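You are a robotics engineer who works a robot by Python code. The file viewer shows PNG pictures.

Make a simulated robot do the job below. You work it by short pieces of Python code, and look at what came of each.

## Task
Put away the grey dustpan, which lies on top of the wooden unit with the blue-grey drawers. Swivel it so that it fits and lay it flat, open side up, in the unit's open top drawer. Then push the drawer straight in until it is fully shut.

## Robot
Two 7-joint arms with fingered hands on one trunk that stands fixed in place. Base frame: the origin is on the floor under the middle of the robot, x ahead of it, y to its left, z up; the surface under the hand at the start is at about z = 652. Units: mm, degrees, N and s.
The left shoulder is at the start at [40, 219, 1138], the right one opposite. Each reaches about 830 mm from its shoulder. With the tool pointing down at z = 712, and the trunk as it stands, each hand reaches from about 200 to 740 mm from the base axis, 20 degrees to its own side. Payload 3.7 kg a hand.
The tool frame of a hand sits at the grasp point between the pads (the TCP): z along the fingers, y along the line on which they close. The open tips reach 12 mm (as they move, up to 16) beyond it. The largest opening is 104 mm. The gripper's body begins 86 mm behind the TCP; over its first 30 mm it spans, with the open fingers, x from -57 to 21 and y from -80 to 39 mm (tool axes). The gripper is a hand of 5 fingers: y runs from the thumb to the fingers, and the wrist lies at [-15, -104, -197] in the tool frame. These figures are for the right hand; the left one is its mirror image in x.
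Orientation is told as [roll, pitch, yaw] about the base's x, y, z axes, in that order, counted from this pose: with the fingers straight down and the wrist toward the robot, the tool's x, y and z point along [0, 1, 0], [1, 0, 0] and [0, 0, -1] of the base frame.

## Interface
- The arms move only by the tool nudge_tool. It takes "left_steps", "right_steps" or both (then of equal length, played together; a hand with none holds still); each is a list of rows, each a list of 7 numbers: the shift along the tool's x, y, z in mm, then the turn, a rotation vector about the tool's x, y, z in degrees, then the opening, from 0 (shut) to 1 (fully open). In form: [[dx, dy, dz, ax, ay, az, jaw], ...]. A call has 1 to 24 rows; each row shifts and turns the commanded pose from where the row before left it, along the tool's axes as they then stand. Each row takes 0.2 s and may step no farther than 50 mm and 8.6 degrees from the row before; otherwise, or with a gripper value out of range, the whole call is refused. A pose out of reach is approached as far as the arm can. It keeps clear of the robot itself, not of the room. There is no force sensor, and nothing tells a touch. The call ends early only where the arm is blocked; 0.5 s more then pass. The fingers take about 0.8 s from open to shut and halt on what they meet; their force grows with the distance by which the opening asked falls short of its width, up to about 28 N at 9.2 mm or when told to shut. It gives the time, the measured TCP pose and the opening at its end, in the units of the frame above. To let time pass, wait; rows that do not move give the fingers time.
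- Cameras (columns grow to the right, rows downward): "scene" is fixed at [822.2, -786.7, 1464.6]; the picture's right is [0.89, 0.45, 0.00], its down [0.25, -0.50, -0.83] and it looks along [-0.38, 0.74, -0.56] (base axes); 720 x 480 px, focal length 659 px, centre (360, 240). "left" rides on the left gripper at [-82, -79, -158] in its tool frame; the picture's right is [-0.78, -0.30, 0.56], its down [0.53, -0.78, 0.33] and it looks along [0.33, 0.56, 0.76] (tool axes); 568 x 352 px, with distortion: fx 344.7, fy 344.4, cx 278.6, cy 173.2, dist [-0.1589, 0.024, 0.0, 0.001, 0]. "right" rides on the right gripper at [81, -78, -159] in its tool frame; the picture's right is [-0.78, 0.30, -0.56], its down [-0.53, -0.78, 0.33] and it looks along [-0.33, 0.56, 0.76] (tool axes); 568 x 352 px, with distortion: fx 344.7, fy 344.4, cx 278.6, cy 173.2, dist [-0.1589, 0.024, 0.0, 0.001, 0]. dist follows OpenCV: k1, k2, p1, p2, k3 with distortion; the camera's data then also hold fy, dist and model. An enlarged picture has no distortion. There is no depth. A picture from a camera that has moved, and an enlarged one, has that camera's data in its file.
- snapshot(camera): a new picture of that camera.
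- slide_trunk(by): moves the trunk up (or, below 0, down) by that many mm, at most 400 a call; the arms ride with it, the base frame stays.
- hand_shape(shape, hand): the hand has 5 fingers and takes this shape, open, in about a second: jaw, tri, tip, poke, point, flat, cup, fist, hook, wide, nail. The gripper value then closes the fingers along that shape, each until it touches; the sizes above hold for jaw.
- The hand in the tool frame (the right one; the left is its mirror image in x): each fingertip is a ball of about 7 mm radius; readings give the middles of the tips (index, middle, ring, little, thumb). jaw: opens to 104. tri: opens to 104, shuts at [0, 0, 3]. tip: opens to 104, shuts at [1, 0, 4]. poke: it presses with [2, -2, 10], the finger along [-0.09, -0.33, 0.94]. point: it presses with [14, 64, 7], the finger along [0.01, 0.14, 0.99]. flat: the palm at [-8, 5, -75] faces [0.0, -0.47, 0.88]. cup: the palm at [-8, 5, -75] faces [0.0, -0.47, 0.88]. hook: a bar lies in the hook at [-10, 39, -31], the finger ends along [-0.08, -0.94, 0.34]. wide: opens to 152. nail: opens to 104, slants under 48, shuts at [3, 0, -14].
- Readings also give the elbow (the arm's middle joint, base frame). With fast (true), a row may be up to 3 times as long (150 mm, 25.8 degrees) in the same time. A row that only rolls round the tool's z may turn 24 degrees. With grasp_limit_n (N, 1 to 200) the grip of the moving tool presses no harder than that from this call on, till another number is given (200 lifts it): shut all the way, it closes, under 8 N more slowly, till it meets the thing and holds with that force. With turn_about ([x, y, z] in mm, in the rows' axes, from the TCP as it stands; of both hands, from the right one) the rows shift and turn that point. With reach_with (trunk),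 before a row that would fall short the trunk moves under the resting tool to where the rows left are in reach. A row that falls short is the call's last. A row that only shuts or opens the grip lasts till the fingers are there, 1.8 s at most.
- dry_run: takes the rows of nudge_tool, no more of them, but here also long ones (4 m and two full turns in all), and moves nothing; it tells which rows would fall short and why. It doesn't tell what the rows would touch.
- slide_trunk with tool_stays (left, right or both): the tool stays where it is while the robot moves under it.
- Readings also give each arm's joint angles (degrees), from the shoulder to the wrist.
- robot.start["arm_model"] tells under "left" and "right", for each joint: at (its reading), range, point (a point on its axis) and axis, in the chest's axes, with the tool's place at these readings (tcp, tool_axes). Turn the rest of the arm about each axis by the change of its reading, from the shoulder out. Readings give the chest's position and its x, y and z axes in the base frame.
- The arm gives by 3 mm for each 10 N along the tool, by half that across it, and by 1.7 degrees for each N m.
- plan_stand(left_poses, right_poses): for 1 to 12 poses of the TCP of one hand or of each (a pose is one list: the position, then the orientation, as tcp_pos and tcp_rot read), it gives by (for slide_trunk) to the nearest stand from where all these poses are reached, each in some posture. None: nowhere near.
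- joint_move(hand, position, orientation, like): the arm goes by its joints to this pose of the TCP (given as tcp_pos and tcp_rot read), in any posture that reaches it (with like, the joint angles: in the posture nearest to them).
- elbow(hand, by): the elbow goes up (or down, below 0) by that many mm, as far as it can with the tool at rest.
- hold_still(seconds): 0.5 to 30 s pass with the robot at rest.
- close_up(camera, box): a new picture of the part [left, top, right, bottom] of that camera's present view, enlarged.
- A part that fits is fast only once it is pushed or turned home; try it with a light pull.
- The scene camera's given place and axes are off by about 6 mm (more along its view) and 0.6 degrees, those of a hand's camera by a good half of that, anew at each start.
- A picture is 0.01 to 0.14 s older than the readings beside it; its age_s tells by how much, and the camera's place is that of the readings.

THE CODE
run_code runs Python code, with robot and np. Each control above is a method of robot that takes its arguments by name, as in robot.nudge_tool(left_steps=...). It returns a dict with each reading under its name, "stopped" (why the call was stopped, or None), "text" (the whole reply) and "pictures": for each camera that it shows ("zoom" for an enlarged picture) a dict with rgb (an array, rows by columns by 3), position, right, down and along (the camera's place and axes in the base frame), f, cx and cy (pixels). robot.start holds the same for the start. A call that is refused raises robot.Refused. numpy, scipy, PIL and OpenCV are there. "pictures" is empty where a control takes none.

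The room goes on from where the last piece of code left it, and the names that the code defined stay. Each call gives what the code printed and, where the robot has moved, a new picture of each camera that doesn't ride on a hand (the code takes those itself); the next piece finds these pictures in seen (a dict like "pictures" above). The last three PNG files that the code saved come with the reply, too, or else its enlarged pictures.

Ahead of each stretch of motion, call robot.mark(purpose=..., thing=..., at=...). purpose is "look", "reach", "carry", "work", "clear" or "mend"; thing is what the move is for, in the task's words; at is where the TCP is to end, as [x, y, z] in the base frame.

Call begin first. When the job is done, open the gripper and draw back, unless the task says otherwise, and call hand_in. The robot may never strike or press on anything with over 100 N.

Request:
begin()

```text
The code runs in /workdir/runs/start0.
t: 0.0
left_tcp_pos: [571.6, 144.7, 1025.8]
left_tcp_rot: [0.0, 0.1, 0.0]
left_opening: 103.7
left_shape: jaw
left_fingertips: [[-5.7, 57.5, 2.1], [11.3, 58.9, 4.5], [28.5, 59.9, -0.1], [43.3, 57.8, -19.1], [-0.4, -58.9, 2.4]]
left_joint angles: [75.5, 30.5, -52.5, 96.1, 47.9, -97.7, 47.8]
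left_elbow: [315.6, 365.5, 1078.1]
right_tcp_pos: [452.1, -270.9, 1099.5]
right_tcp_rot: [0.0, 0.1, 0.0]
right_opening: 103.6
right_shape: jaw
right_fingertips: [[6.2, 58.1, 2.9], [-11.1, 59.0, 3.7], [-28.7, 59.7, -0.5], [-43.3, 56.6, -19.0], [-0.9, -59.2, 1.9]]
right_joint angles: [83.5, 60.1, -47.7, 117.6, -106.9, 101.5, -132.0]
right_elbow: [211.7, -490.9, 1131.1]
trunk travel left (down, up): [-375.0, 96.0]
chest position: [2.0, -1.1, 1137.7]
chest axes: [[1.0, 0.0002, -0.0022], [-0.0002, 1.0, 0.0007], [0.0022, -0.0007, 1.0]]
at 0 s; pictures: scene
```

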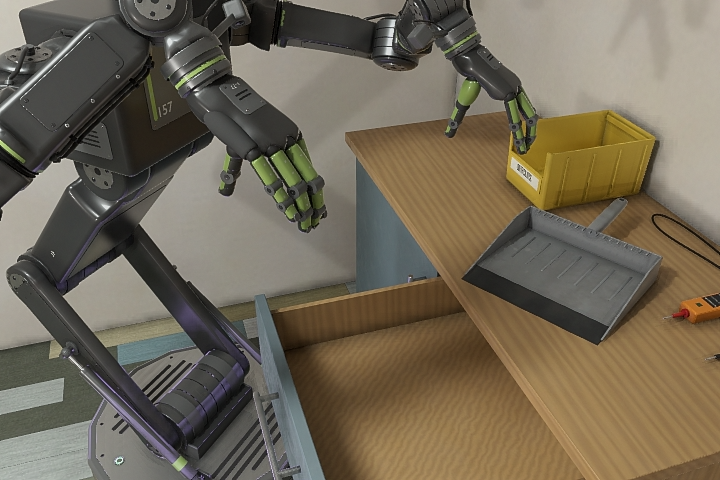

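```python
from PIL import Image
import json
print(robot.start.keys())
print(robot.start['text'])
sc=robot.start['pictures']['scene']
print({k:v for k,v in sc.items() if k!='rgb'})
L=robot.snapshot(camera='left'); R=robot.snapshot(camera='right')
for n,p in (('left',L),('right',R)):
    q=p['pictures'][n]
    print({k:v for k,v in q.items() if k!='rgb'})
    Image.fromarray(q['rgb']).resize((1136,704),Image.LANCZOS).save(n+'0.png')
Image.fromarray(sc['rgb']).resize((1440,960),Image.LANCZOS).save('scene0.png')
print(robot.start['arm_model'])
```

```text
dict_keys(['stopped', 'text', 't', 'left_tcp_pos', 'left_tcp_rot', 'left_opening', 'left_shape', 'left_fingertips', 'left_joint angles', 'left_elbow', 'right_tcp_pos', 'right_tcp_rot', 'right_opening', 'right_shape', 'right_fingertips', 'right_joint angles', 'right_elbow', 'trunk travel left (down, up)', 'chest position', 'chest axes', 'pictures', 'arm_model'])
t: 0.0
left_tcp_pos: [571.6, 144.7, 1025.8]
left_tcp_rot: [0.0, 0.1, 0.0]
left_opening: 103.7
left_shape: jaw
left_fingertips: [[-5.7, 57.5, 2.1], [11.3, 58.9, 4.5], [28.5, 59.9, -0.1], [43.3, 57.8, -19.1], [-0.4, -58.9, 2.4]]
left_joint angles: [75.5, 30.5, -52.5, 96.1, 47.9, -97.7, 47.8]
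left_elbow: [315.6, 365.5, 1078.1]
right_tcp_pos: [452.1, -270.9, 1099.5]
right_tcp_rot: [0.0, 0.1, 0.0]
right_opening: 103.6
right_shape: jaw
right_fingertips: [[6.2, 58.1, 2.9], [-11.1, 59.0, 3.7], [-28.7, 59.7, -0.5], [-43.3, 56.6, -19.0], [-0.9, -59.2, 1.9]]
right_joint angles: [83.5, 60.1, -47.7, 117.6, -106.9, 101.5, -132.0]
right_elbow: [211.7, -490.9, 1131.1]
trunk travel left (down, up): [-375.0, 96.0]
chest position: [2.0, -1.1, 1137.7]
chest axes: [[1.0, 0.0002, -0.0022], [-0.0002, 1.0, 0.0007], [0.0022, -0.0007, 1.0]]
{'position': array([ 822.2, -786.7, 1464.6]), 'right': array([0.8917, 0.4526, 0.    ]), 'down': array([ 0.2521, -0.4968, -0.8304]), 'along': array([-0.3758,  0.7405, -0.5571]), 'f': 659.4, 'cx': 360.0, 'cy': 240.0, 'age_s': 0.024}
{'position': array([ 491.9,   64.1, 1184.9]), 'right': array([-0.297 , -0.7752, -0.5576]), 'down': array([-0.7772,  0.5355, -0.3305]), 'along': array([ 0.5548,  0.3352, -0.7614]), 'f': 344.7, 'cx': 278.6, 'cy': 173.2, 'fy': 344.4, 'dist': array([-0.1589,  0.024 ,  0.    ,  0.001 ,  0.    ]), 'model': 'radial', 'age_s': 0.019}
{'position': array([ 373.5, -191.7, 1258.6]), 'right': array([ 0.2962, -0.7774,  0.5549]), 'down': array([-0.7781, -0.5333, -0.3317]), 'along': array([ 0.5539, -0.3335, -0.7629]), 'f': 344.7, 'cx': 278.6, 'cy': 173.2, 'fy': 344.4, 'dist': array([-0.1589,  0.024 ,  0.    ,  0.001 ,  0.    ]), 'model': 'radial', 'age_s': 0.047}
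{'left': {'at': [75.52, 30.51, -52.54, 96.13, 47.91, -97.74, 47.83], 'range': [[-66.0, 170.0], [-23.0, 147.0], [-147.0, 147.0], [2.0, 144.0], [-164.0, 164.0], [-115.0, 115.0], [-172.0, 172.0]], 'point': [[37.5, 151.4, 0.6], [37.5, 220.0, 0.5], [116.9, 268.3, -19.8], [313.0, 367.3, -57.5], [372.8, 307.1, -12.9], [462.2, 161.0, 88.6], [495.5, 161.0, 44.8]], 'axis': [[0.0, -1.0, 0.0007], [0.2478, 0.0007, 0.9688], [-0.8347, -0.5075, 0.2139], [0.1025, -0.5247, -0.8451], [-0.4488, 0.7338, -0.51], [-0.5901, -0.6719, -0.4475], [-0.6046, 0.0004, 0.7966]], 'slides': [False, False, False, False, False, False, False], 'tcp': [567.3, 145.9, -108.3], 'tool_axes': [[-0.0004, 1.0, -0.0008], [1.0, 0.0004, 0.0034], [0.0034, -0.0008, -1.0]]}, 'right': {'at': [83.45, 60.06, -47.72, 117.58, -106.86, 101.48, -132.0], 'range': [[-66.0, 170.0], [-23.0, 147.0], [-147.0, 147.0], [2.0, 144.0], [-164.0, 164.0], [-115.0, 115.0], [-172.0, 172.0]], 'point': [[37.5, -149.8, 0.8], [37.5, -218.3, 0.8], [84.6, -300.8, -4.4], [209.0, -485.8, -4.7], [262.0, -429.5, 51.8], [342.0, -284.4, 162.1], [375.3, -284.4, 118.3]], 'axis': [[0.0, -1.0, 0.0007], [-0.1118, -0.0007, -0.9937], [0.4959, -0.8666, -0.0552], [-0.4967, -0.3352, 0.8006], [0.4018, 0.7288, 0.5544], [-0.5921, 0.6686, -0.4498], [0.6045, -0.0005, -0.7966]], 'slides': [False, False, False, False, False, False, False], 'tcp': [447.2, -269.5, -34.8], 'tool_axes': [[-0.0002, 1.0, -0.0008], [1.0, 0.0002, 0.0034], [0.0034, -0.0008, -1.0]]}}
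at 5 s; pictures: left0.png, right0.png, scene0.png
```

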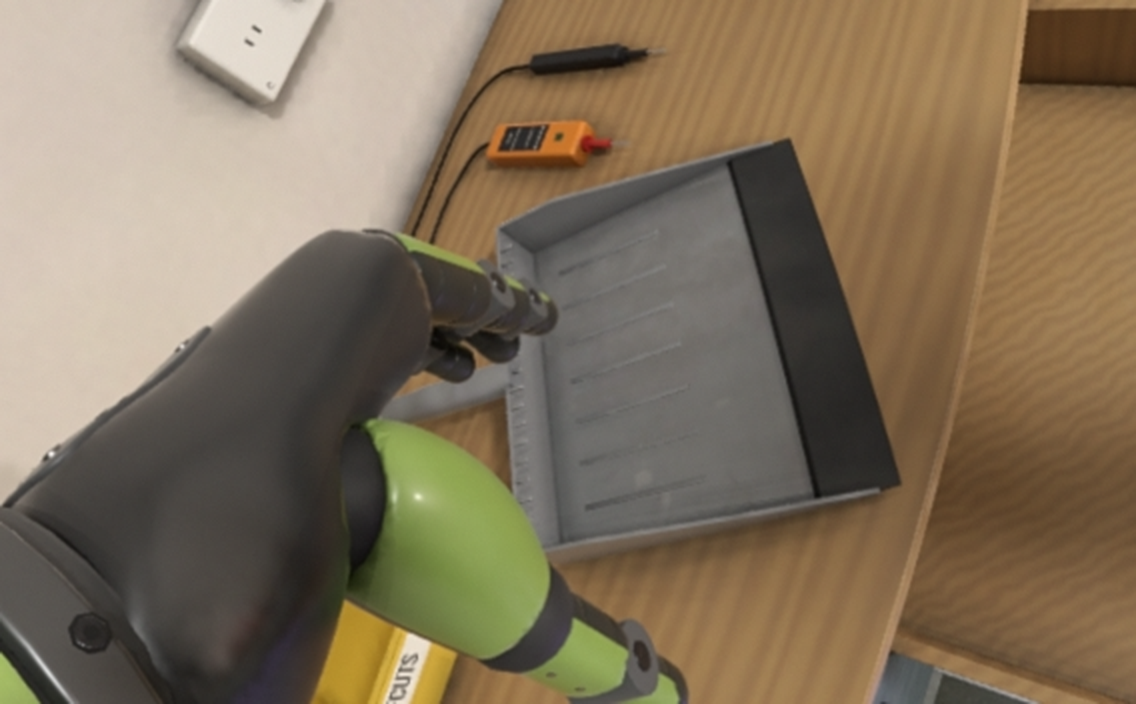

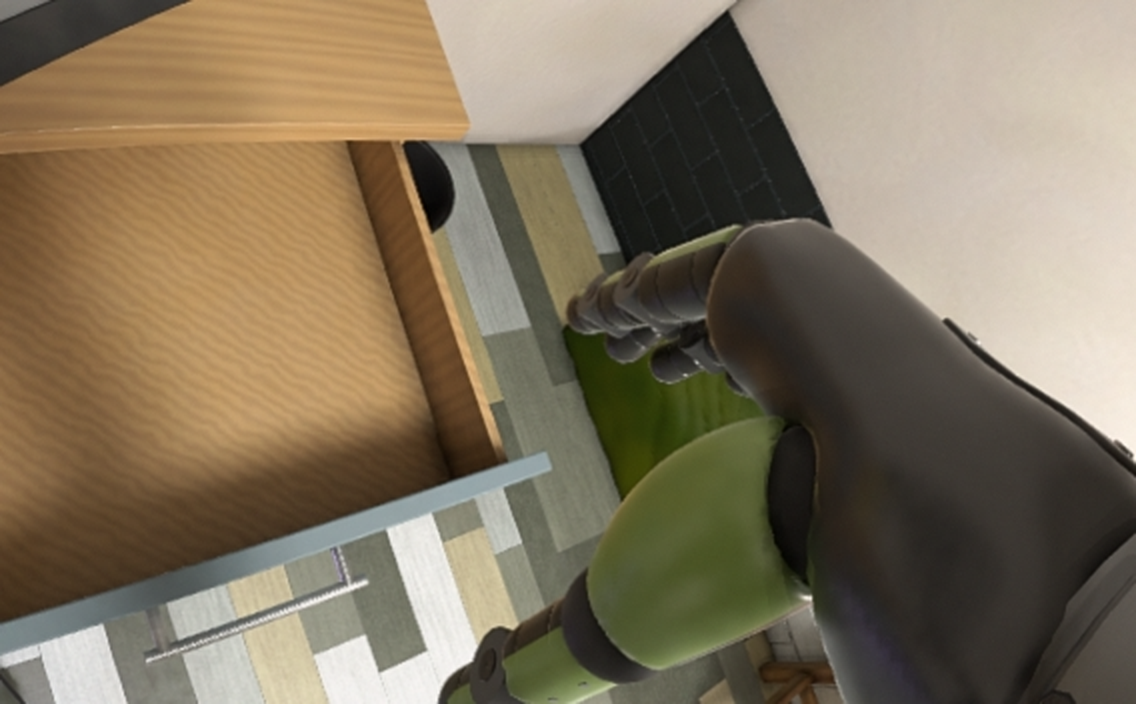

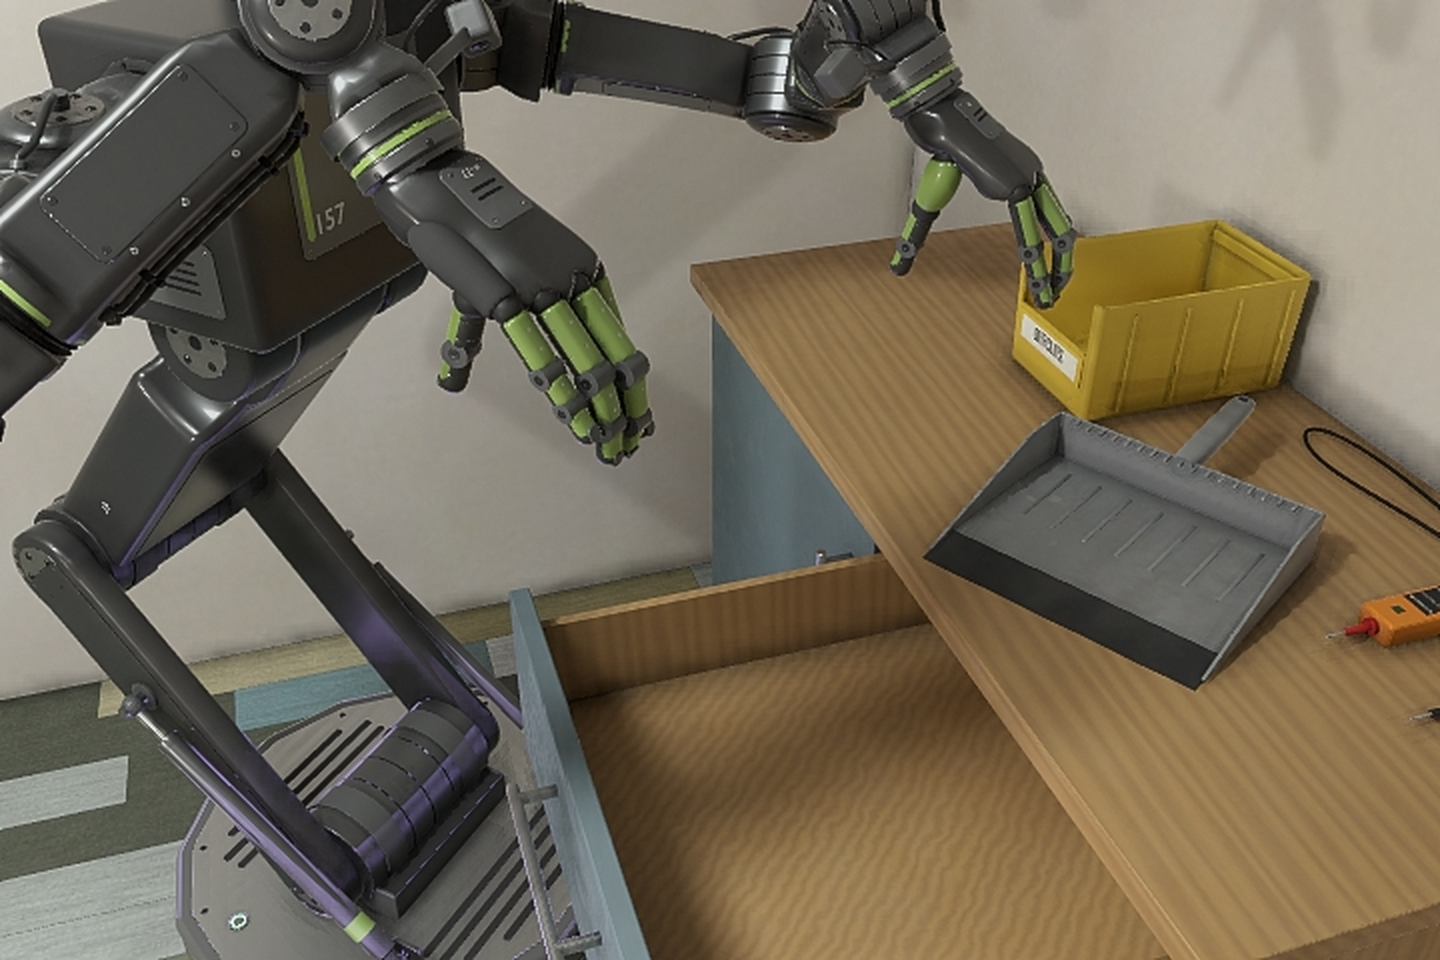

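```python
import cv2
from scipy.spatial.transform import Rotation as Rot
def ray(c,u,v):
    if 'dist' in c and c.get('dist') is not None and np.any(c['dist']):
        K=np.array([[c['f'],0,c['cx']],[0,c.get('fy',c['f']),c['cy']],[0,0,1]])
        x,y=cv2.undistortPointsIter(np.array([[[u,v]]],float),K,np.array(c['dist'],float),None,None,(3,100,1e-9))[0,0]
    else:
        x=(u-c['cx'])/c['f']; y=(v-c['cy'])/c.get('fy',c['f'])
    d=np.array(c['along'])+x*np.array(c['right'])+y*np.array(c['down'])
    return np.array(c['position'],float), d/np.linalg.norm(d)
def onz(c,u,v,z):
    o,d=ray(c,u,v); return o+d*(z-o[2])/d[2]
def tri(*obs):
    A=np.zeros((3,3));b=np.zeros(3);rs=[]
    for c,u,v in obs:
        o,d=ray(c,u,v);M=np.eye(3)-np.outer(d,d);A+=M;b+=M@o;rs.append((o,M))
    p=np.linalg.solve(A,b)
    return p,[round(float(np.linalg.norm(M@(p-o))),1) for o,M in rs]
def proj(c,P):
    P=np.atleast_2d(np.array(P,float))-np.array(c['position'])
    X=np.stack([P@c['right'],P@c['down'],P@c['along']],1)
    x=X[:,0]/X[:,2];y=X[:,1]/X[:,2]
    if 'dist' in c and c.get('dist') is not None:
        k1,k2,p1,p2,k3=c['dist'];r2=x*x+y*y;s=1+k1*r2+k2*r2*r2+k3*r2**3
        x,y=x*s+2*p1*x*y+p2*(r2+2*x*x),y*s+p1*(r2+2*y*y)+2*p2*x*y
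    return np.stack([c['cx']+c['f']*x,c['cy']+c.get('fy',c['f'])*y],1)
np.set_printoptions(precision=1,suppress=True)
L0=L['pictures']['left'];R0=R['pictures']['right']
def zoom(cam,box,name):
    r=robot.close_up(camera=cam,box=box); z=r['pictures']['zoom']
    Image.fromarray(z['rgb']).save(name+'.png'); print(name,z['rgb'].shape,{k:v for k,v in z.items() if k!='rgb'})
    return z
zs1=zoom('scene',[450,180,690,360],'zs1')
zl1=zoom('left',[170,50,470,300],'zl1')
zs2=zoom('scene',[230,260,560,480],'zs2')
```

```text
zs1 (480, 720, 3) {'position': array([ 822.2, -786.7, 1464.6]), 'right': array([0.9, 0.5, 0. ]), 'down': array([ 0.3, -0.5, -0.8]), 'along': array([-0.4,  0.7, -0.6]), 'f': 1758.4, 'cx': -200.0, 'cy': 160.0, 'age_s': 0.031}
zl1 (351, 568, 3) {'position': array([ 491.9,   64.1, 1184.9]), 'right': array([-0.3, -0.8, -0.6]), 'down': array([-0.8,  0.5, -0.3]), 'along': array([ 0.6,  0.3, -0.8]), 'f': 447.7, 'cx': 223.2, 'cy': 172.8, 'age_s': 0.021}
zs2 (480, 720, 3) {'position': array([ 822.2, -786.7, 1464.6]), 'right': array([0.9, 0.5, 0. ]), 'down': array([ 0.3, -0.5, -0.8]), 'along': array([-0.4,  0.7, -0.6]), 'f': 1438.7, 'cx': 283.6, 'cy': -43.6, 'age_s': 0.02}
at 11 s; pictures: zs1.png, zl1.png, zs2.png
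```

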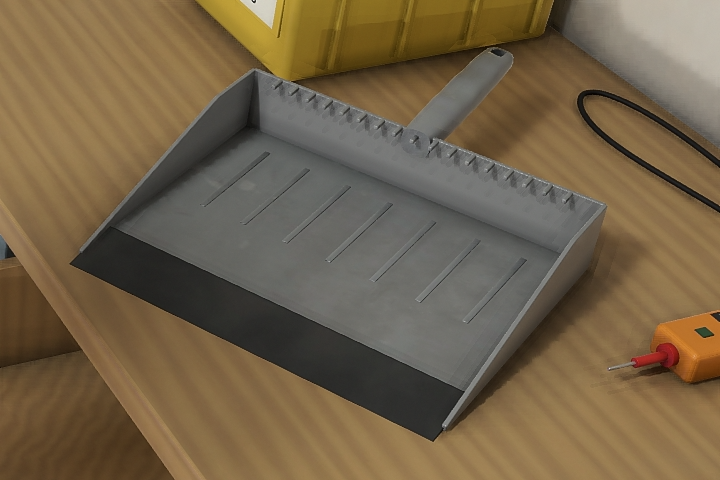

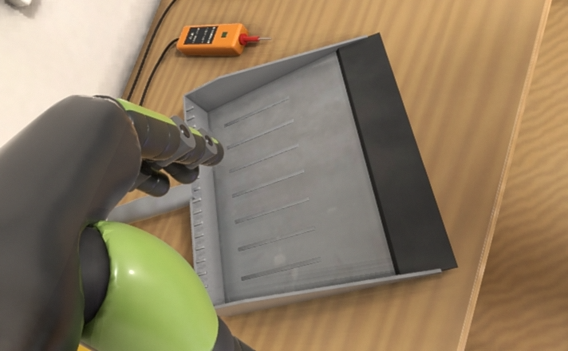

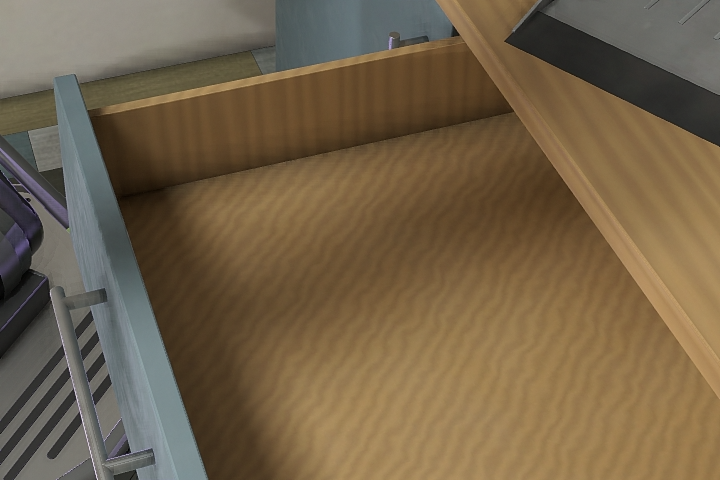

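```python
S0=sc
print('lipL',tri((zs1,70,263),(L0,450,243)))
print('lipR',tri((zs1,434,441),(L0,395,69.5)))
print('backR top',tri((zs1,606,205),(L0,249,114.5)))
print('back R floor',tri((zs1,559,254),(L0,268,126)))
print('back L floor',tri((zs1,249,127),(L0,280,271)))
print('probe tip',tri((zs1,609,369),(L0,313,73)))
print('black-grey L',tri((zs1,113,227),(L0,408,249)))
print('black-grey R',tri((zs1,465,390),(L0,364,81.5)))
# drawer handle
print('handle post far',tri((zs2,104,296),(R0,78,304)))
print('handle post near',tri((zs2,152,457),(R0,169,275)))
print('handle end',tri((zs2,57,290),(R0,73,329)))
zr1=zoom('right',[0,230,300,352],'zr1')
zr2=zoom('right',[130,40,330,260],'zr2')
zl2=zoom('left',[400,0,568,352],'zl2')
```

```text
lipL (array([573.7,  79.7, 792.6]), [0.2, 0.2])
lipR (array([809.2,  16.9, 793. ]), [0.9, 0.9])
backR top (array([865.5, 226.3, 839.6]), [1.4, 1.4])
back R floor (array([849.5, 215.3, 806.5]), [4.6, 4.6])
back L floor (array([636.6, 279.2, 800.3]), [3.4, 3.4])
probe tip (array([888.9, 115. , 802.6]), [2.6, 2.6])
black-grey L (array([588. , 121.4, 798.5]), [0.7, 0.7])
black-grey R (array([817.6,  60.4, 799.9]), [1.5, 1.5])
handle post far (array([ 392.4, -217.8,  708.2]), [0.4, 0.4])
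handle post near (array([ 490.2, -317.3,  708.1]), [1.8, 1.8])
handle end (array([ 359.7, -227.8,  707.9]), [0.5, 0.5])
zr1 (351, 568, 3) {'position': array([ 373.5, -191.7, 1258.6]), 'right': array([ 0.3, -0.8,  0.6]), 'down': array([-0.8, -0.5, -0.3]), 'along': array([ 0.6, -0.3, -0.8]), 'f': 544.2, 'cx': 532.7, 'cy': 5.4, 'age_s': 0.031}
zr2 (351, 568, 3) {'position': array([ 373.5, -191.7, 1258.6]), 'right': array([ 0.3, -0.8,  0.6]), 'down': array([-0.8, -0.5, -0.3]), 'along': array([ 0.6, -0.3, -0.8]), 'f': 521.2, 'cx': 363.3, 'cy': 213.8, 'age_s': 0.039}
zl2 (351, 568, 3) {'position': array([ 491.9,   64.1, 1184.9]), 'right': array([-0.3, -0.8, -0.6]), 'down': array([-0.8,  0.5, -0.3]), 'along': array([ 0.6,  0.3, -0.8]), 'f': 283.4, 'cx': 276.8, 'cy': 172.3, 'age_s': 0.048}
at 17 s; pictures: zr1.png, zr2.png, zl2.png
```

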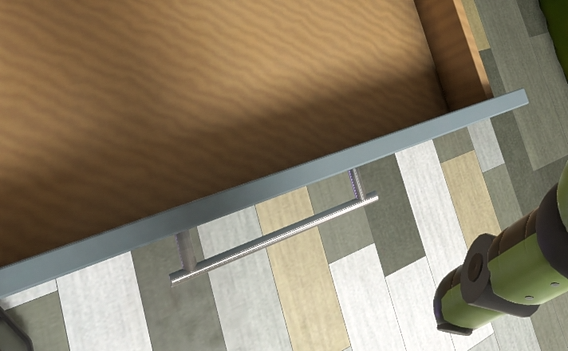

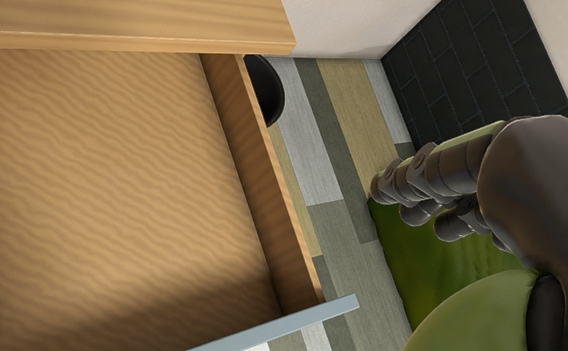

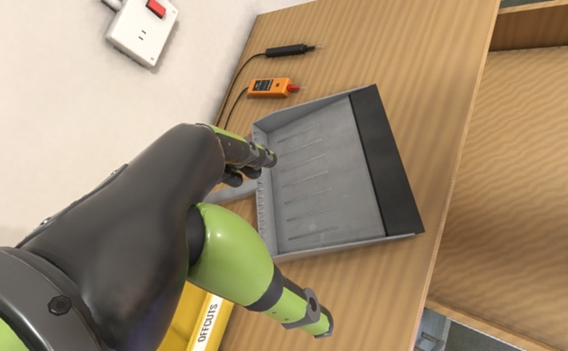

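```python
ZT=792
e1=onz(S0,346,133,ZT); e2=onz(zs2,462,0,ZT); e3=onz(zs2,719,362,ZT)
print(e1,e2,e3)
for u,v in [(514,5),(506,80),(490,160),(460,275),(439,350)]:
    print('L edge',onz(L0,u,v,ZT))
for u,v in [(0,67),(100,63),(234,63)]:
    print('R edge',onz(R0,u,v,ZT))
zs3=zoom('scene',[230,270,350,350],'zs3')
zs4=zoom('scene',[390,240,510,320],'zs4')
zs5=zoom('scene',[560,180,680,260],'zs5')
```

```text
[128.4 505.6 792. ] [524.6 116.1 792. ] [ 792.6 -159.8  792. ]
L edge [ 786.  -156.1  792. ]
L edge [702.3 -76.9 792. ]
L edge [630.5  -4.2 792. ]
L edge [540.   87.4 792. ]
L edge [482.3 141.6 792. ]
R edge [595.4  43.3 792. ]
R edge [693.3 -55.4 792. ]
R edge [ 866.2 -228.1  792. ]
zs3 (480, 720, 3) {'position': array([ 822.2, -786.7, 1464.6]), 'right': array([0.9, 0.5, 0. ]), 'down': array([ 0.3, -0.5, -0.8]), 'along': array([-0.4,  0.7, -0.6]), 'f': 3956.4, 'cx': 780.0, 'cy': -180.0, 'age_s': 0.042}
zs4 (480, 720, 3) {'position': array([ 822.2, -786.7, 1464.6]), 'right': array([0.9, 0.5, 0. ]), 'down': array([ 0.3, -0.5, -0.8]), 'along': array([-0.4,  0.7, -0.6]), 'f': 3956.4, 'cx': -180.0, 'cy': 0.0, 'age_s': 0.038}
zs5 (480, 720, 3) {'position': array([ 822.2, -786.7, 1464.6]), 'right': array([0.9, 0.5, 0. ]), 'down': array([ 0.3, -0.5, -0.8]), 'along': array([-0.4,  0.7, -0.6]), 'f': 3956.4, 'cx': -1200.0, 'cy': 360.0, 'age_s': 0.046}
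at 23 s; pictures: zs3.png, zs4.png, zs5.png
```

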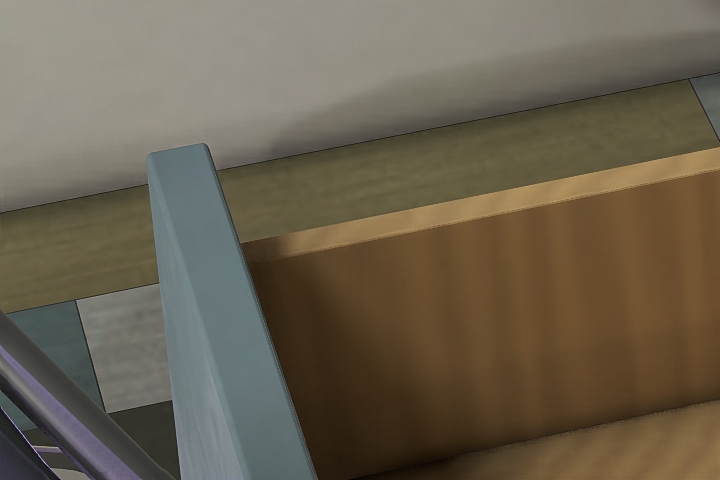

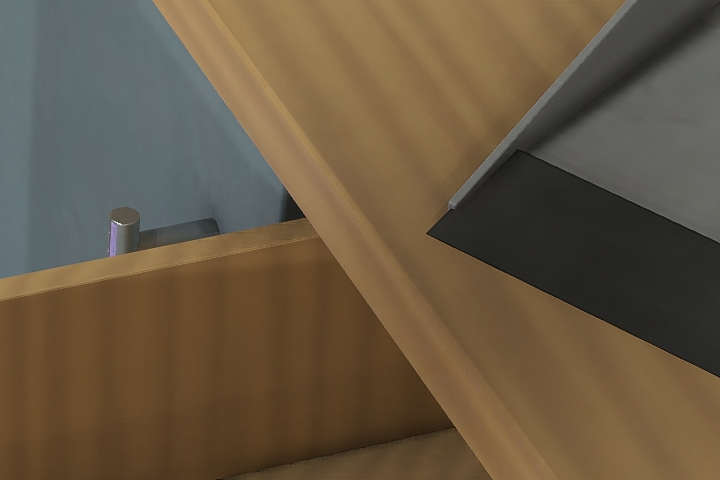

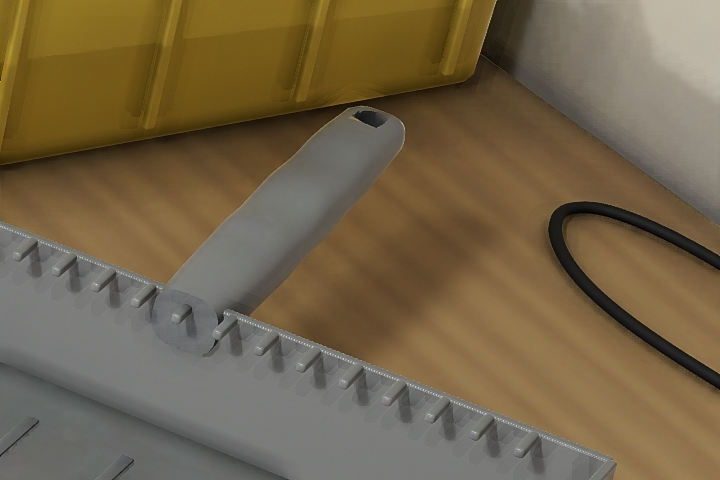

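```python
A=np.array([1,-1,0])/np.sqrt(2); N=np.array([1,1,0])/np.sqrt(2); Z=np.array([0,0,1.])
def U(p): p=np.array(p); return np.array([p@A,p@N,p[2]])
def W(a,n,z): return a*A+n*N+z*Z
def onplane(c,u,v,nrm,d):
    o,r=ray(c,u,v); return o+r*(d-o@nrm)/(r@nrm)
print('posts',U([392.4,-217.8,708.2]),U([490.2,-317.3,708.1]),U([359.7,-227.8,707.9]))
nf=122.9
# front panel top, outer corner
for c,u,v in [(zs3,148,155),(zs3,238,478),(zs2,176,479),(zr1,528,103),(zr1,0,297)]:
    print('front outer top',U(onplane(c,u,v,N,nf)))
for zt in (755,760,765):
  print(zt)
  for c,u,v in [(zs3,207,144),(zs3,316,478),(zs2,207,479),(zr1,525,89),(zr1,0,269),(zs3,148,155),(zs3,238,478),(zs2,176,479),(zr1,528,103),(zr1,0,297)]:
    print('  front top',U(onz(c,u,v,zt)))
# left side wall top inner edge
for zt in (735,740,745,750):
  print(zt,[U(onz(c,u,v,zt)) for c,u,v in [(zs3,250,263),(zs3,719,171),(zs4,0,301),(zs4,318,237),(L0,447,321),(L0,530,350)]])
  print('   right wall', [U(onz(c,u,v,zt)) for c,u,v in [(zr2,233,55),(zr2,320,303),(L0,515,5),(L0,567,4)]])
for zt in (645,650,655,660):
  print('floor',zt,[U(onz(c,u,v,zt)) for c,u,v in [(zs3,360,478),(zs3,719,399),(zs4,240,476),(zs4,453,428),(zs2,120,196)]])
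  print('   right', [U(onz(c,u,v,zt)) for c,u,v in [(zr2,199,53),(zr2,284,315),(L0,511,41),(L0,567,43)]])
```

```text
posts [431.5 123.5 708.2] [571.  122.3 708.1] [415.4  93.3 707.9]
front outer top [287.9 122.9 793.2]
front outer top [402.  122.9 777. ]
front outer top [648.3 122.9 787. ]
front outer top [842.1 122.9 638.2]
front outer top [252.5 122.9 210.3]
755
  front top [239.8 145.5 755. ]
  front top [384.7 145.2 755. ]
  front top [630.7 144.4 755. ]
  front top [761.4 139.7 755. ]
  front top [331.2 142.2 755. ]
  front top [239.5 128.5 755. ]
  front top [378.5 126.  755. ]
  front top [625.2 127.5 755. ]
  front top [758.8 124.  755. ]
  front top [328.9 125.8 755. ]
760
  front top [246.1 144.6 760. ]
  front top [390.  144.3 760. ]
  front top [634.3 143.6 760. ]
  front top [757.8 139.6 760. ]
  front top [331.9 142.1 760. ]
  front top [245.9 127.7 760. ]
  front top [383.8 125.3 760. ]
  front top [628.8 126.8 760. ]
  front top [755.3 124.  760. ]
  front top [329.6 125.9 760. ]
765
  front top [252.5 143.8 765. ]
  front top [395.3 143.5 765. ]
  front top [637.8 142.8 765. ]
  front top [754.2 139.5 765. ]
  front top [332.5 141.9 765. ]
  front top [252.2 127.  765. ]
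  front top [389.2 124.6 765. ]
  front top [632.4 126.1 765. ]
  front top [751.7 124.1 765. ]
  front top [330.3 125.9 765. ]
735 [array([271.6, 149.9, 735. ]), array([273.5, 288.7, 735. ]), array([273.2, 363.8, 735. ]), array([273.8, 466.5, 735. ]), array([266.8, 449.8, 735. ]), array([267. , 356.7, 735. ])]
   right wall [array([720.5, 471. , 735. ]), array([723.1, 143.9, 735. ]), array([718.9, 451.5, 735. ]), array([719.7, 380.2, 735. ])]
740 [array([277.6, 149. , 740. ]), array([279.4, 286.9, 740. ]), array([279.1, 361.5, 740. ]), array([279.7, 463.5, 740. ]), array([267.2, 449.2, 740. ]), array([267.4, 357.1, 740. ])]
   right wall [array([717.4, 467.7, 740. ]), array([720. , 143.8, 740. ]), array([714.2, 450.9, 740. ]), array([715.1, 380.3, 740. ])]
745 [array([283.5, 148.2, 745. ]), array([285.3, 285.1, 745. ]), array([285.1, 359.2, 745. ]), array([285.6, 460.5, 745. ]), array([267.6, 448.6, 745. ]), array([267.8, 357.5, 745. ])]
   right wall [array([714.3, 464.4, 745. ]), array([716.9, 143.6, 745. ]), array([709.6, 450.2, 745. ]), array([710.4, 380.5, 745. ])]
750 [array([289.4, 147.3, 750. ]), array([291.2, 283.3, 750. ]), array([291. , 356.9, 750. ]), array([291.5, 457.5, 750. ]), array([268., 448., 750.]), array([268.2, 357.9, 750. ])]
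   right wall [array([711.3, 461.2, 750. ]), array([713.9, 143.5, 750. ]), array([705. , 449.6, 750. ]), array([705.8, 380.6, 750. ])]
floor 645 [array([272.1, 176.2, 645. ]), array([272.2, 288.3, 645. ]), array([273.6, 446.7, 645. ]), array([273.2, 520.8, 645. ]), array([269.7, 167.7, 645. ])]
   right [array([724., 532., 645.]), array([721.6, 147.1, 645. ]), array([721.9, 462.1, 645. ]), array([720.9, 374.4, 645. ])]
floor 650 [array([277.3, 175.3, 650. ]), array([277.4, 286.7, 650. ]), array([278.8, 444.1, 650. ]), array([278.4, 517.8, 650. ]), array([275. , 166.8, 650. ])]
   right [array([721.4, 528.7, 650. ]), array([719., 147., 650.]), array([718. , 461.5, 650. ]), array([717. , 374.6, 650. ])]
floor 655 [array([282.6, 174.4, 655. ]), array([282.7, 285.1, 655. ]), array([284.1, 441.6, 655. ]), array([283.7, 514.7, 655. ]), array([280.3, 165.9, 655. ])]
   right [array([718.7, 525.4, 655. ]), array([716.4, 146.8, 655. ]), array([714.2, 460.8, 655. ]), array([713.1, 374.7, 655. ])]
floor 660 [array([287.9, 173.5, 660. ]), array([288. , 283.5, 660. ]), array([289.4, 439. , 660. ]), array([289. , 511.7, 660. ]), array([285.6, 165.1, 660. ])]
   right [array([716.1, 522.1, 660. ]), array([713.8, 146.7, 660. ]), array([710.3, 460.2, 660. ]), array([709.2, 374.9, 660. ])]
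at 23 s; pictures: none, as the robot has not moved
```

```python
lipL=np.array([573.7,79.7,792.6]);lipR=np.array([809.2,16.9,793.])
ew=(lipL-lipR);ew[2]=0;ew/=np.linalg.norm(ew)   # toward pan's left
eh=np.array([ew[1],-ew[0],0]); 
print(ew*100,eh*100,np.degrees(np.arctan2(eh[1],eh[0])))
O=(lipL+lipR)/2;O[2]=792
def D(p): q=np.array(p)-O; return np.array([q@eh,q@ew,q[2]])
def Dw(h,w,z): return O+h*eh+w*ew+z*Z
print('backR',D([865.5,226.3,839.6]))
for nm,c,u,v in [('base ctr',zs5,186,321),('base top',zs5,180,290),('tip top',zs5,380,108),('hole',zs5,370,118),('tip mid',zs5,385,125),('mid',zs5,285,215),('tooth',zs5,183,313),('rib a',zs1,390,204),('rib b',zs1,330,261)]:
    p=onplane(c,u,v,ew,O@ew);print(nm,p,D(p))
for nm,c,u,v in [('L base',L0,254,190),('L mid',L0,225,198),('L far',L0,195,206),('rib a',L0,287,190),('rib b',L0,341,172)]:
    p=onplane(c,u,v,ew,O@ew);print(nm,p,D(p))
print('rib',tri((zs1,390,204),(L0,287,190)),tri((zs1,330,261),(L0,341,172)))
for nm,c,u,v in [('backL top',zs1,256,70),('backR top',zs1,606,205)]:
    for z in (838,842,846,850): print(nm,D(onz(c,u,v,z)))
b1=onz(zs1,293,81,ZT);b2=onz(zs1,544,35,ZT);b3=onz(S0,506,178,ZT)
print('bin',b1,b2,b3,U(b1),U(b2),U(b3),D(b1),D(b2))
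for u,v in [(548,153),(655,137)]:
    p=onplane(S0,u,v,A,U(b1)[0]);print('bin top',p,U(p),D(p))
print('wall',U(onz(zs5,485,55,ZT)),U(onz(zs5,719,225,ZT)))
print('cord',onz(zs5,552,235,ZT+2),D(onz(zs5,552,235,ZT+2)),D(onz(zs5,580,205,ZT+2)))
zl3=zoom('left',[170,150,300,240],'zl3')
zs6=zoom('scene',[480,80,690,240],'zs6')
```

```text
[-96.6  25.8   0. ] [25.8 96.6  0. ] 75.06858282186246
backR [ 216.8 -122.3   47.6]
base ctr [746.3 254.1 832.6] [213.   -0.   40.6]
base top [743.6 243.7 848.5] [202.2  -0.   56.5]
tip top [778.6 375.1 849.8] [338.3  -0.   57.8]
hole [776.8 368.3 849.3] [331.2  -0.   57.3]
tip mid [780.9 383.8 839.8] [347.3  -0.   47.8]
mid [762.5 314.7 839.9] [275.7  -0.   47.9]
tooth [745.3 250.2 837.3] [209.   -0.   45.3]
rib a [740.7 233.1 794.9] [191.3  -0.    2.9]
rib b [719.6 153.8 794.1] [109.2  -0.    2.1]
L base [748.7 263.  832.8] [222.2  -0.   40.8]
L mid [760.8 308.4 840.4] [269.2   0.   48.4]
L far [774.3 358.8 849.6] [321.4   0.   57.6]
rib a [740.1 230.9 799.5] [189.   -0.    7.5]
rib b [718.8 150.8 796.6] [106.   -0.    4.6]
rib (array([741.3, 231.7, 796.5]), [0.7, 0.7]) (array([719.6, 151.1, 795.7]), [0.3, 0.3])
backL top [216.7 120.9  46. ]
backL top [210.4 118.   50. ]
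backL top [204.1 115.   54. ]
backL top [197.8 112.   58. ]
backR top [ 216.9 -121.6   46. ]
backR top [ 210.6 -123.    50. ]
backR top [ 204.3 -124.4   54. ]
backR top [ 198.  -125.8   58. ]
bin [644.8 364.6 792. ] [800.  519.6 792. ] [538.5 459.3 792. ] [198.1 713.7 792. ] [198.3 933.1 792. ] [ 56.  705.6 792. ] [293.6 126.6   0. ] [483.3  16.5   0. ]
bin top [633.4 353.3 919. ] [198.1 697.7 919. ] [279.7 134.6 127. ]
bin top [801.4 521.2 916.9] [198.1 935.2 916.9] [485.2  15.6 124.9]
wall [185.6 947.3 792. ] [302.2 947.1 792. ]
cord [836.2 421.7 794. ] [398.1 -43.7   2. ] [422.2 -43.2   2. ]
zl3 (351, 568, 3) {'position': array([ 491.9,   64.1, 1184.9]), 'right': array([-0.3, -0.8, -0.6]), 'down': array([-0.8,  0.5, -0.3]), 'along': array([ 0.6,  0.3, -0.8]), 'f': 1313.7, 'cx': 454.9, 'cy': 90.1, 'age_s': 0.048}
zs6 (480, 720, 3) {'position': array([ 822.2, -786.7, 1464.6]), 'right': array([0.9, 0.5, 0. ]), 'down': array([ 0.3, -0.5, -0.8]), 'along': array([-0.4,  0.7, -0.6]), 'f': 1978.2, 'cx': -315.0, 'cy': 480.0, 'age_s': 0.036}
at 28 s; pictures: zl3.png, zs6.png
```

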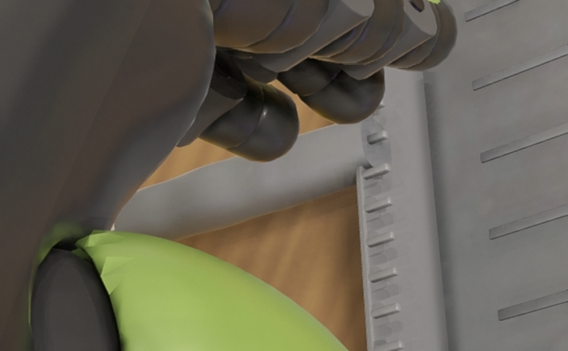

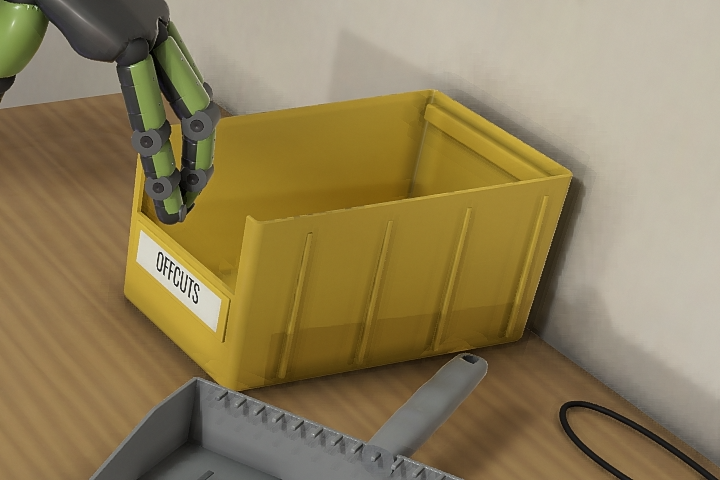

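```python
R0m=np.array([[0,1,0],[1,0,0],[0,0,-1.]]).T
def rpy2R(r): return Rot.from_euler('xyz',r,degrees=True).as_matrix()@R0m
def R2rpy(R): return Rot.from_matrix(R@R0m.T).as_euler('xyz',degrees=True)
def rv(v): return Rot.from_rotvec(np.radians(v)).as_matrix()
def pose(r,h): return np.array(r[h+'_tcp_pos'],float),rpy2R(r[h+'_tcp_rot'])
def row(p0,Ra,p1,Rb,j):
    return [*map(float,Ra.T@(p1-p0)),*map(float,np.degrees(Rot.from_matrix(Ra.T@Rb).as_rotvec())),float(j)]
def graspR(t,r):
    Rg=np.stack([eh,-ew,-Z],1)
    return Rg@rv([-t,0,0])@rv([0,r,0])
# handle cap outline
for u,v in [(150,315),(160,293),(185,289),(210,303),(220,325),(213,350),(195,354),(165,340)]:
    print(D(onplane(zs5,u,v,eh,O@eh+214)),end=' ')
print()
print('stool',onz(R0,400,338,0),onz(R0,400,338,450))
sh=np.array([39.5,219,1138])
pL,RL=pose(robot.start,'left');pR,RR=pose(robot.start,'right')
for t,r in [(10,0),(10,8),(12,8),(15,8),(15,0),(20,8)]:
    Rg=graspR(t,r);pg=Dw(246,0,40)
    wr=pg+Rg@np.array([15,-104,-197])
    print(t,r,R2rpy(Rg),'z',Rg[:,2]*100,'wrist',wr,D(wr),'dist',np.linalg.norm(wr-sh),np.linalg.norm((wr-sh)[:2]))
    d=robot.dry_run(left_steps=[row(pL,RL,pg,Rg,.6)]);print(d['text'])
```

```text
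[214.   11.1  37.4] [214.    9.6  45.7] [214.    2.8  50. ] [214.   -5.2  48.6] [214.   -9.5  42.9] [214.   -9.2  34. ] [214.   -4.4  30.5] [214.    5.1  31.2] 
stool [  841.1 -1747.5     0. ] [  673.9 -1191.3   450. ]
10 0 [ -0.  -10.  -14.9] z [ 16.8  -4.5 -98.5] wrist [ 626.7  335.7 1007.9] [261.  136.6 215.9] dist 612.6305245687587 598.6673227135734
every row is in reach
left fingertips at the last pose, as now bent (base frame): [[808.0, 266.0, 841.0], [814.0, 282.0, 840.0], [819.0, 298.0, 844.0], [816.0, 315.0, 862.0], [699.0, 301.0, 821.0]]
10 8 [  8.  -10.  -14.9] z [ 20.2   9.  -97.5] wrist [ 619.6  309.1 1008.1] [233.4 136.7 216.1] dist 601.2026072400292 587.0047703917853
every row is in reach
left fingertips at the last pose, as now bent (base frame): [[809.0, 266.0, 840.0], [814.0, 283.0, 842.0], [818.0, 298.0, 848.0], [815.0, 312.0, 868.0], [699.0, 302.0, 821.0]]
12 8 [  8.  -12.  -14.9] z [ 23.5   8.1 -96.9] wrist [ 613.7  310.6 1003.2] [233.4 142.7 211.2] dist 596.8726561943797 581.460596633691
every row is in reach
left fingertips at the last pose, as now bent (base frame): [[808.0, 266.0, 842.0], [814.0, 283.0, 844.0], [817.0, 298.0, 850.0], [813.0, 312.0, 870.0], [699.0, 302.0, 819.0]]
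15 8 [  8.  -15.  -14.9] z [ 28.4   6.8 -95.7] wrist [605.2 312.9 995.5] [233.4 151.5 203.5] dist 590.894450896499 573.4630945388221
every row is in reach
left fingertips at the last pose, as now bent (base frame): [[808.0, 267.0, 845.0], [813.0, 283.0, 847.0], [816.0, 299.0, 853.0], [812.0, 313.0, 872.0], [700.0, 301.0, 816.0]]
15 0 [ -0.  -15.  -14.9] z [ 25.   -6.7 -96.6] wrist [612.4 339.5 995.4] [261.  151.4 203.4] dist 602.5325133662188 585.4076971114864
every row is in reach
left fingertips at the last pose, as now bent (base frame): [[808.0, 266.0, 846.0], [813.0, 282.0, 845.0], [818.0, 299.0, 849.0], [814.0, 315.0, 867.0], [700.0, 301.0, 816.0]]
20 8 [  8.  -20.  -14.9] z [ 36.3   4.7 -93.1] wrist [592.  316.4 981.7] [233.4 165.2 189.7] dist 582.3946821952309 561.0319415390605
every row is in reach
left fingertips at the last pose, as now bent (base frame): [[807.0, 267.0, 850.0], [812.0, 283.0, 852.0], [815.0, 299.0, 858.0], [808.0, 314.0, 877.0], [702.0, 301.0, 812.0]]
at 34 s; pictures: scene
```

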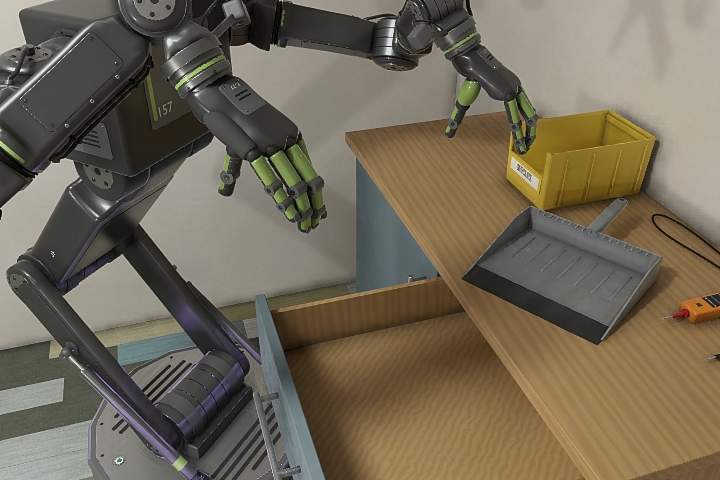

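```python
zs7=zoom('scene',[330,115,450,195],'zs7')
zl4=zoom('left',[400,290,520,352],'zl4')
Rg=graspR(12,6);pg=Dw(246,0,39)
dR=rv([0,0,135-75.07]);Rp=dR@Rg;pp=W(420,296,645+39)
def pushR(down):
    z=np.cos(np.radians(down))*N-np.sin(np.radians(down))*Z; x=-A
    return np.stack([x,np.cross(z,x),z],1)
Rq=pushR(42);print(R2rpy(Rq),np.linalg.det(Rq))
tipR=np.array([-3,59,3.5])
def tcp_push(n,z=724,a=501): return W(a,n,z)-Rq@tipR
wl=[(pL,RL),(pg+[0,0,70],Rg),(pg,Rg),(pg+[0,0,45],Rg),(W(420,296,875),Rp),(pp,Rp),(W(400,330,900),Rp)]
pw=tcp_push(70,770,540)
wr=[(pR,RR),(pw,Rq),(pw,Rq),(pw,Rq),(pw,Rq),(pw,Rq),(pw,Rq)]
d=robot.dry_run(left_steps=[row(*wl[i],*wl[i+1],.6) for i in range(6)],right_steps=[row(*wr[i],*wr[i+1],1) for i in range(6)]);print(d['text']);print(d.keys())
wr=[(pR,RR),(pw,Rq),(tcp_push(110),Rq),(tcp_push(465),Rq)]
d=robot.dry_run(right_steps=[row(*wr[i],*wr[i+1],1) for i in range(3)]);print(d['text'])
print(pw,tcp_push(465))
```

```text
zs7 (480, 720, 3) {'position': array([ 822.2, -786.7, 1464.6]), 'right': array([0.9, 0.5, 0. ]), 'down': array([ 0.3, -0.5, -0.8]), 'along': array([-0.4,  0.7, -0.6]), 'f': 3956.4, 'cx': 180.0, 'cy': 750.0, 'age_s': 0.037}
zl4 (351, 568, 3) {'position': array([ 491.9,   64.1, 1184.9]), 'right': array([-0.3, -0.8, -0.6]), 'down': array([-0.8,  0.5, -0.3]), 'along': array([ 0.6,  0.3, -0.8]), 'f': 1284.9, 'cx': -470.6, 'cy': -436.9, 'age_s': 0.043}
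[  0. -48.  45.] 0.9999999999999999
left hand would fall short: row 5, 6 (row 5: the arm would meet the robot's body; short by 123.0 mm and 0.0 degrees; another posture of the arm reaches the last pose; with reach_with the robot looks for a place from which the rows are in reach)
left fingertips at the last pose, as now bent (base frame): [[560.0, -12.0, 910.0], [549.0, 0.0, 911.0], [537.0, 12.0, 917.0], [523.0, 16.0, 936.0], [475.0, -89.0, 887.0]]
right fingertips at the last pose, as now bent (base frame): [[424.0, -326.0, 771.0], [437.0, -337.0, 771.0], [447.0, -351.0, 774.0], [446.0, -373.0, 785.0], [372.0, -386.0, 685.0]]
dict_keys(['stopped', 'text', 'left hand would fall short', 'left fingertips at the last pose, as now bent (base frame)', 'right fingertips at the last pose, as now bent (base frame)', 'pictures'])
right hand would fall short: row 3 (row 3: the arm is stretched; short by 5.0 mm and 0.0 degrees; the last pose is in reach with the trunk moved by -100.0 mm; with reach_with the robot looks for a place from which the rows are in reach)
right fingertips at the last pose, as now bent (base frame): [[675.0, -19.0, 725.0], [688.0, -30.0, 725.0], [698.0, -44.0, 728.0], [698.0, -66.0, 739.0], [624.0, -79.0, 639.0]]
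[ 399.5 -360.   728.5] [651.2 -53.1 682.5]
at 40 s; pictures: scene, zs7.png, zl4.png
```

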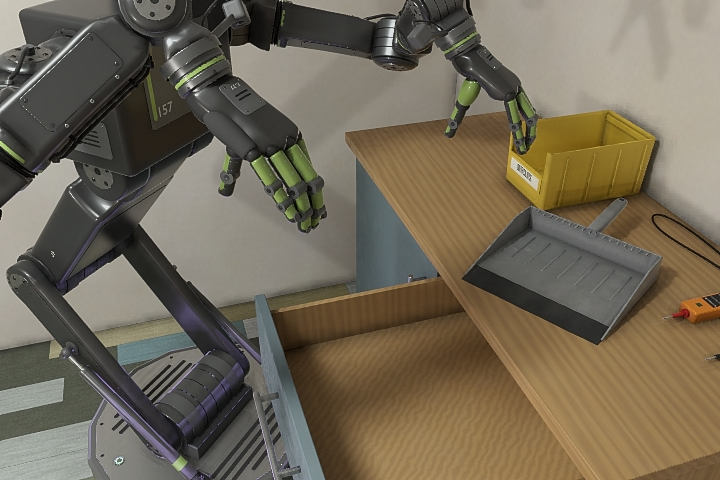

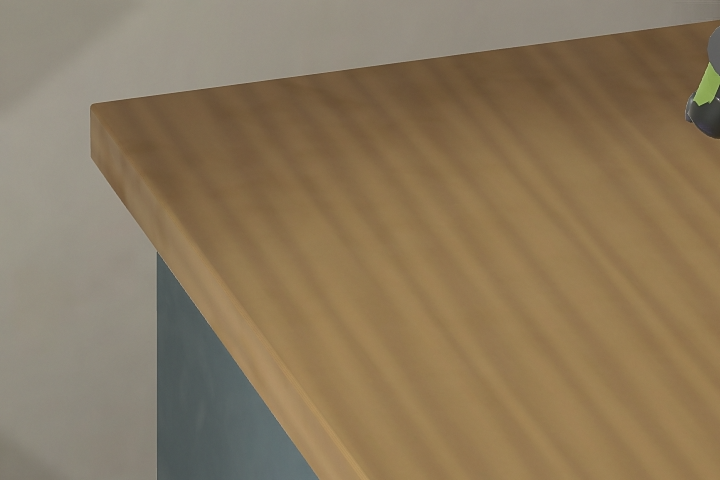

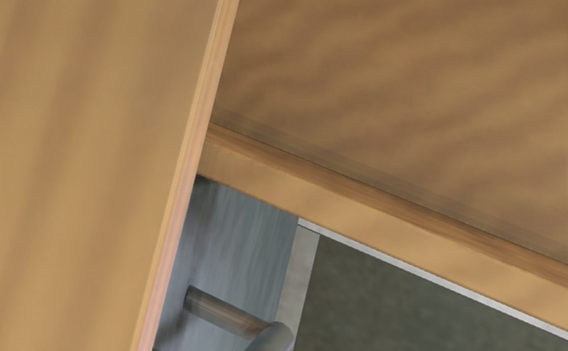

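```python
c0=onz(zs7,91,104,ZT);print('corner',U(c0),U(onplane(zs7,91,157,N,c0@N)))
print('door edge',U(onplane(zs7,157,300,A,-258)),U(onplane(zs7,157,300,A,-248)))
print('post base',U(tri((zs4,218,230),(zl4,190,298))[0]),tri((zs4,218,230),(zl4,190,298))[1])
print('door bar top',U(tri((zs4,125,215),(zl4,278,335))[0]),tri((zs4,125,215),(zl4,278,335))[1])
# chest front bottom corners
for y in (-110,-130,-150): print('chest',onplane(S0,133,174,np.array([0,1,0]),y),onplane(S0,212,135,np.array([0,1,0]),-y))
def P6(p,R): return [*map(float,p),*map(float,R2rpy(R))]
for t,r,a in [(12,6,420),(12,0,400),(8,0,400),(10,3,400)]:
    Rg=graspR(t,r);Rp=dR@Rg;pp=W(a,296,684)
    print(t,r,a,robot.plan_stand(left_poses=[P6(pg,Rg),P6(W(a,296,875),Rp),P6(pp,Rp)],right_poses=[P6(pw,Rq),P6(tcp_push(110),Rq),P6(tcp_push(465),Rq)])['text'])
    for dz in (0,100,160,220):
        o=np.array([0,0,dz])
        wl=[(pL,RL),(pg+[0,0,70]+o,Rg),(pg+o,Rg),(pg+[0,0,45]+o,Rg),(W(a,296,875)+o,Rp),(pp+o,Rp)]
        wr=[(pR,RR)]+[(pw+o,Rq)]*5
        d=robot.dry_run(left_steps=[row(*wl[i],*wl[i+1],.6) for i in range(5)],right_steps=[row(*wr[i],*wr[i+1],1) for i in range(5)]);print('  ',dz,d['text'].split('\n')[0])
```

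```text
corner [-271.   447.6  792. ] [-272.   447.6  768.2]
door edge [-258.   471.1  706.2] [-248.   467.9  711.6]
post base [226.  451.4 706.9] [3.8, 3.8]
door bar top [228.  423.2 720.7] [0.7, 0.7]
chest [  67. -110.  959.] [ 52.8 110.  934. ]
chest [  89.3 -130.   974. ] [ 35.6 130.  922.2]
chest [ 111.6 -150.   988.9] [ 18.5 150.  910.3]
12 6 420 by: None
   0 left hand would fall short: row 5 (row 5: the arm would meet the robot's body; short by 123.0 mm and 0.0 degrees; the last pose is in reach with the trunk moved by -150.0 mm; with reach_with the robot looks for a place from which the rows are in reach)
   100 left hand would fall short: row 5 (row 5: the arm would meet the robot's body; short by 28.0 mm and 0.0 degrees; the last pose is in reach with the trunk moved by -50.0 mm; with reach_with the robot looks for a place from which the rows are in reach)
   160 every row is in reach
   220 right hand would fall short: row 1, 2, 3, 4 (row 1: joint 7 at its end (1 is at the shoulder); short by 83.0 mm and 29.0 degrees; another posture of the arm reaches the last pose; with reach_with the robot looks for a place from which the rows are in reach)
12 0 400 by: None
   0 left hand would fall short: row 5 (row 5: the arm would meet the robot's body; short by 12.0 mm and 0.0 degrees; the last pose is in reach with the trunk moved by -50.0 mm; with reach_with the robot looks for a place from which the rows are in reach)
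   100 every row is in reach
   160 every row is in reach
   220 right hand would fall short: row 1, 2, 3, 4 (row 1: joint 7 at its end (1 is at the shoulder); short by 83.0 mm and 29.0 degrees; another posture of the arm reaches the last pose; with reach_with the robot looks for a place from which the rows are in reach)
8 0 400 by: None
   0 left hand would fall short: row 2 (row 2: the arm is stretched; short by 14.0 mm and 0.0 degrees; the last pose is in reach with the trunk moved by -50.0 mm; with reach_with the robot looks for a place from which the rows are in reach)
   100 every row is in reach
   160 every row is in reach
   220 left hand would fall short: row 1, 2, 3 (row 1: the arm is stretched; short by 15.0 mm and 1.0 degrees; another posture of the arm reaches the last pose; with reach_with the robot looks for a place from which the rows are in reach)
10 3 400 by: None
   0 left hand would fall short: row 5 (row 5: the arm would meet the robot's body; short by 24.0 mm and 0.0 degrees; the last pose is in reach with the trunk moved by -100.0 mm; with reach_with the robot looks for a place from which the rows are in reach)
   100 every row is in reach
   160 every row is in reach
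   220 right hand would fall short: row 1, 2, 3, 4 (row 1: joint 7 at its end (1 is at the shoulder); short by 83.0 mm and 29.0 degrees; another posture of the arm reaches the last pose; with reach_with the robot looks for a place from which the rows are in reach)
at 51 s; pictures: scene
```

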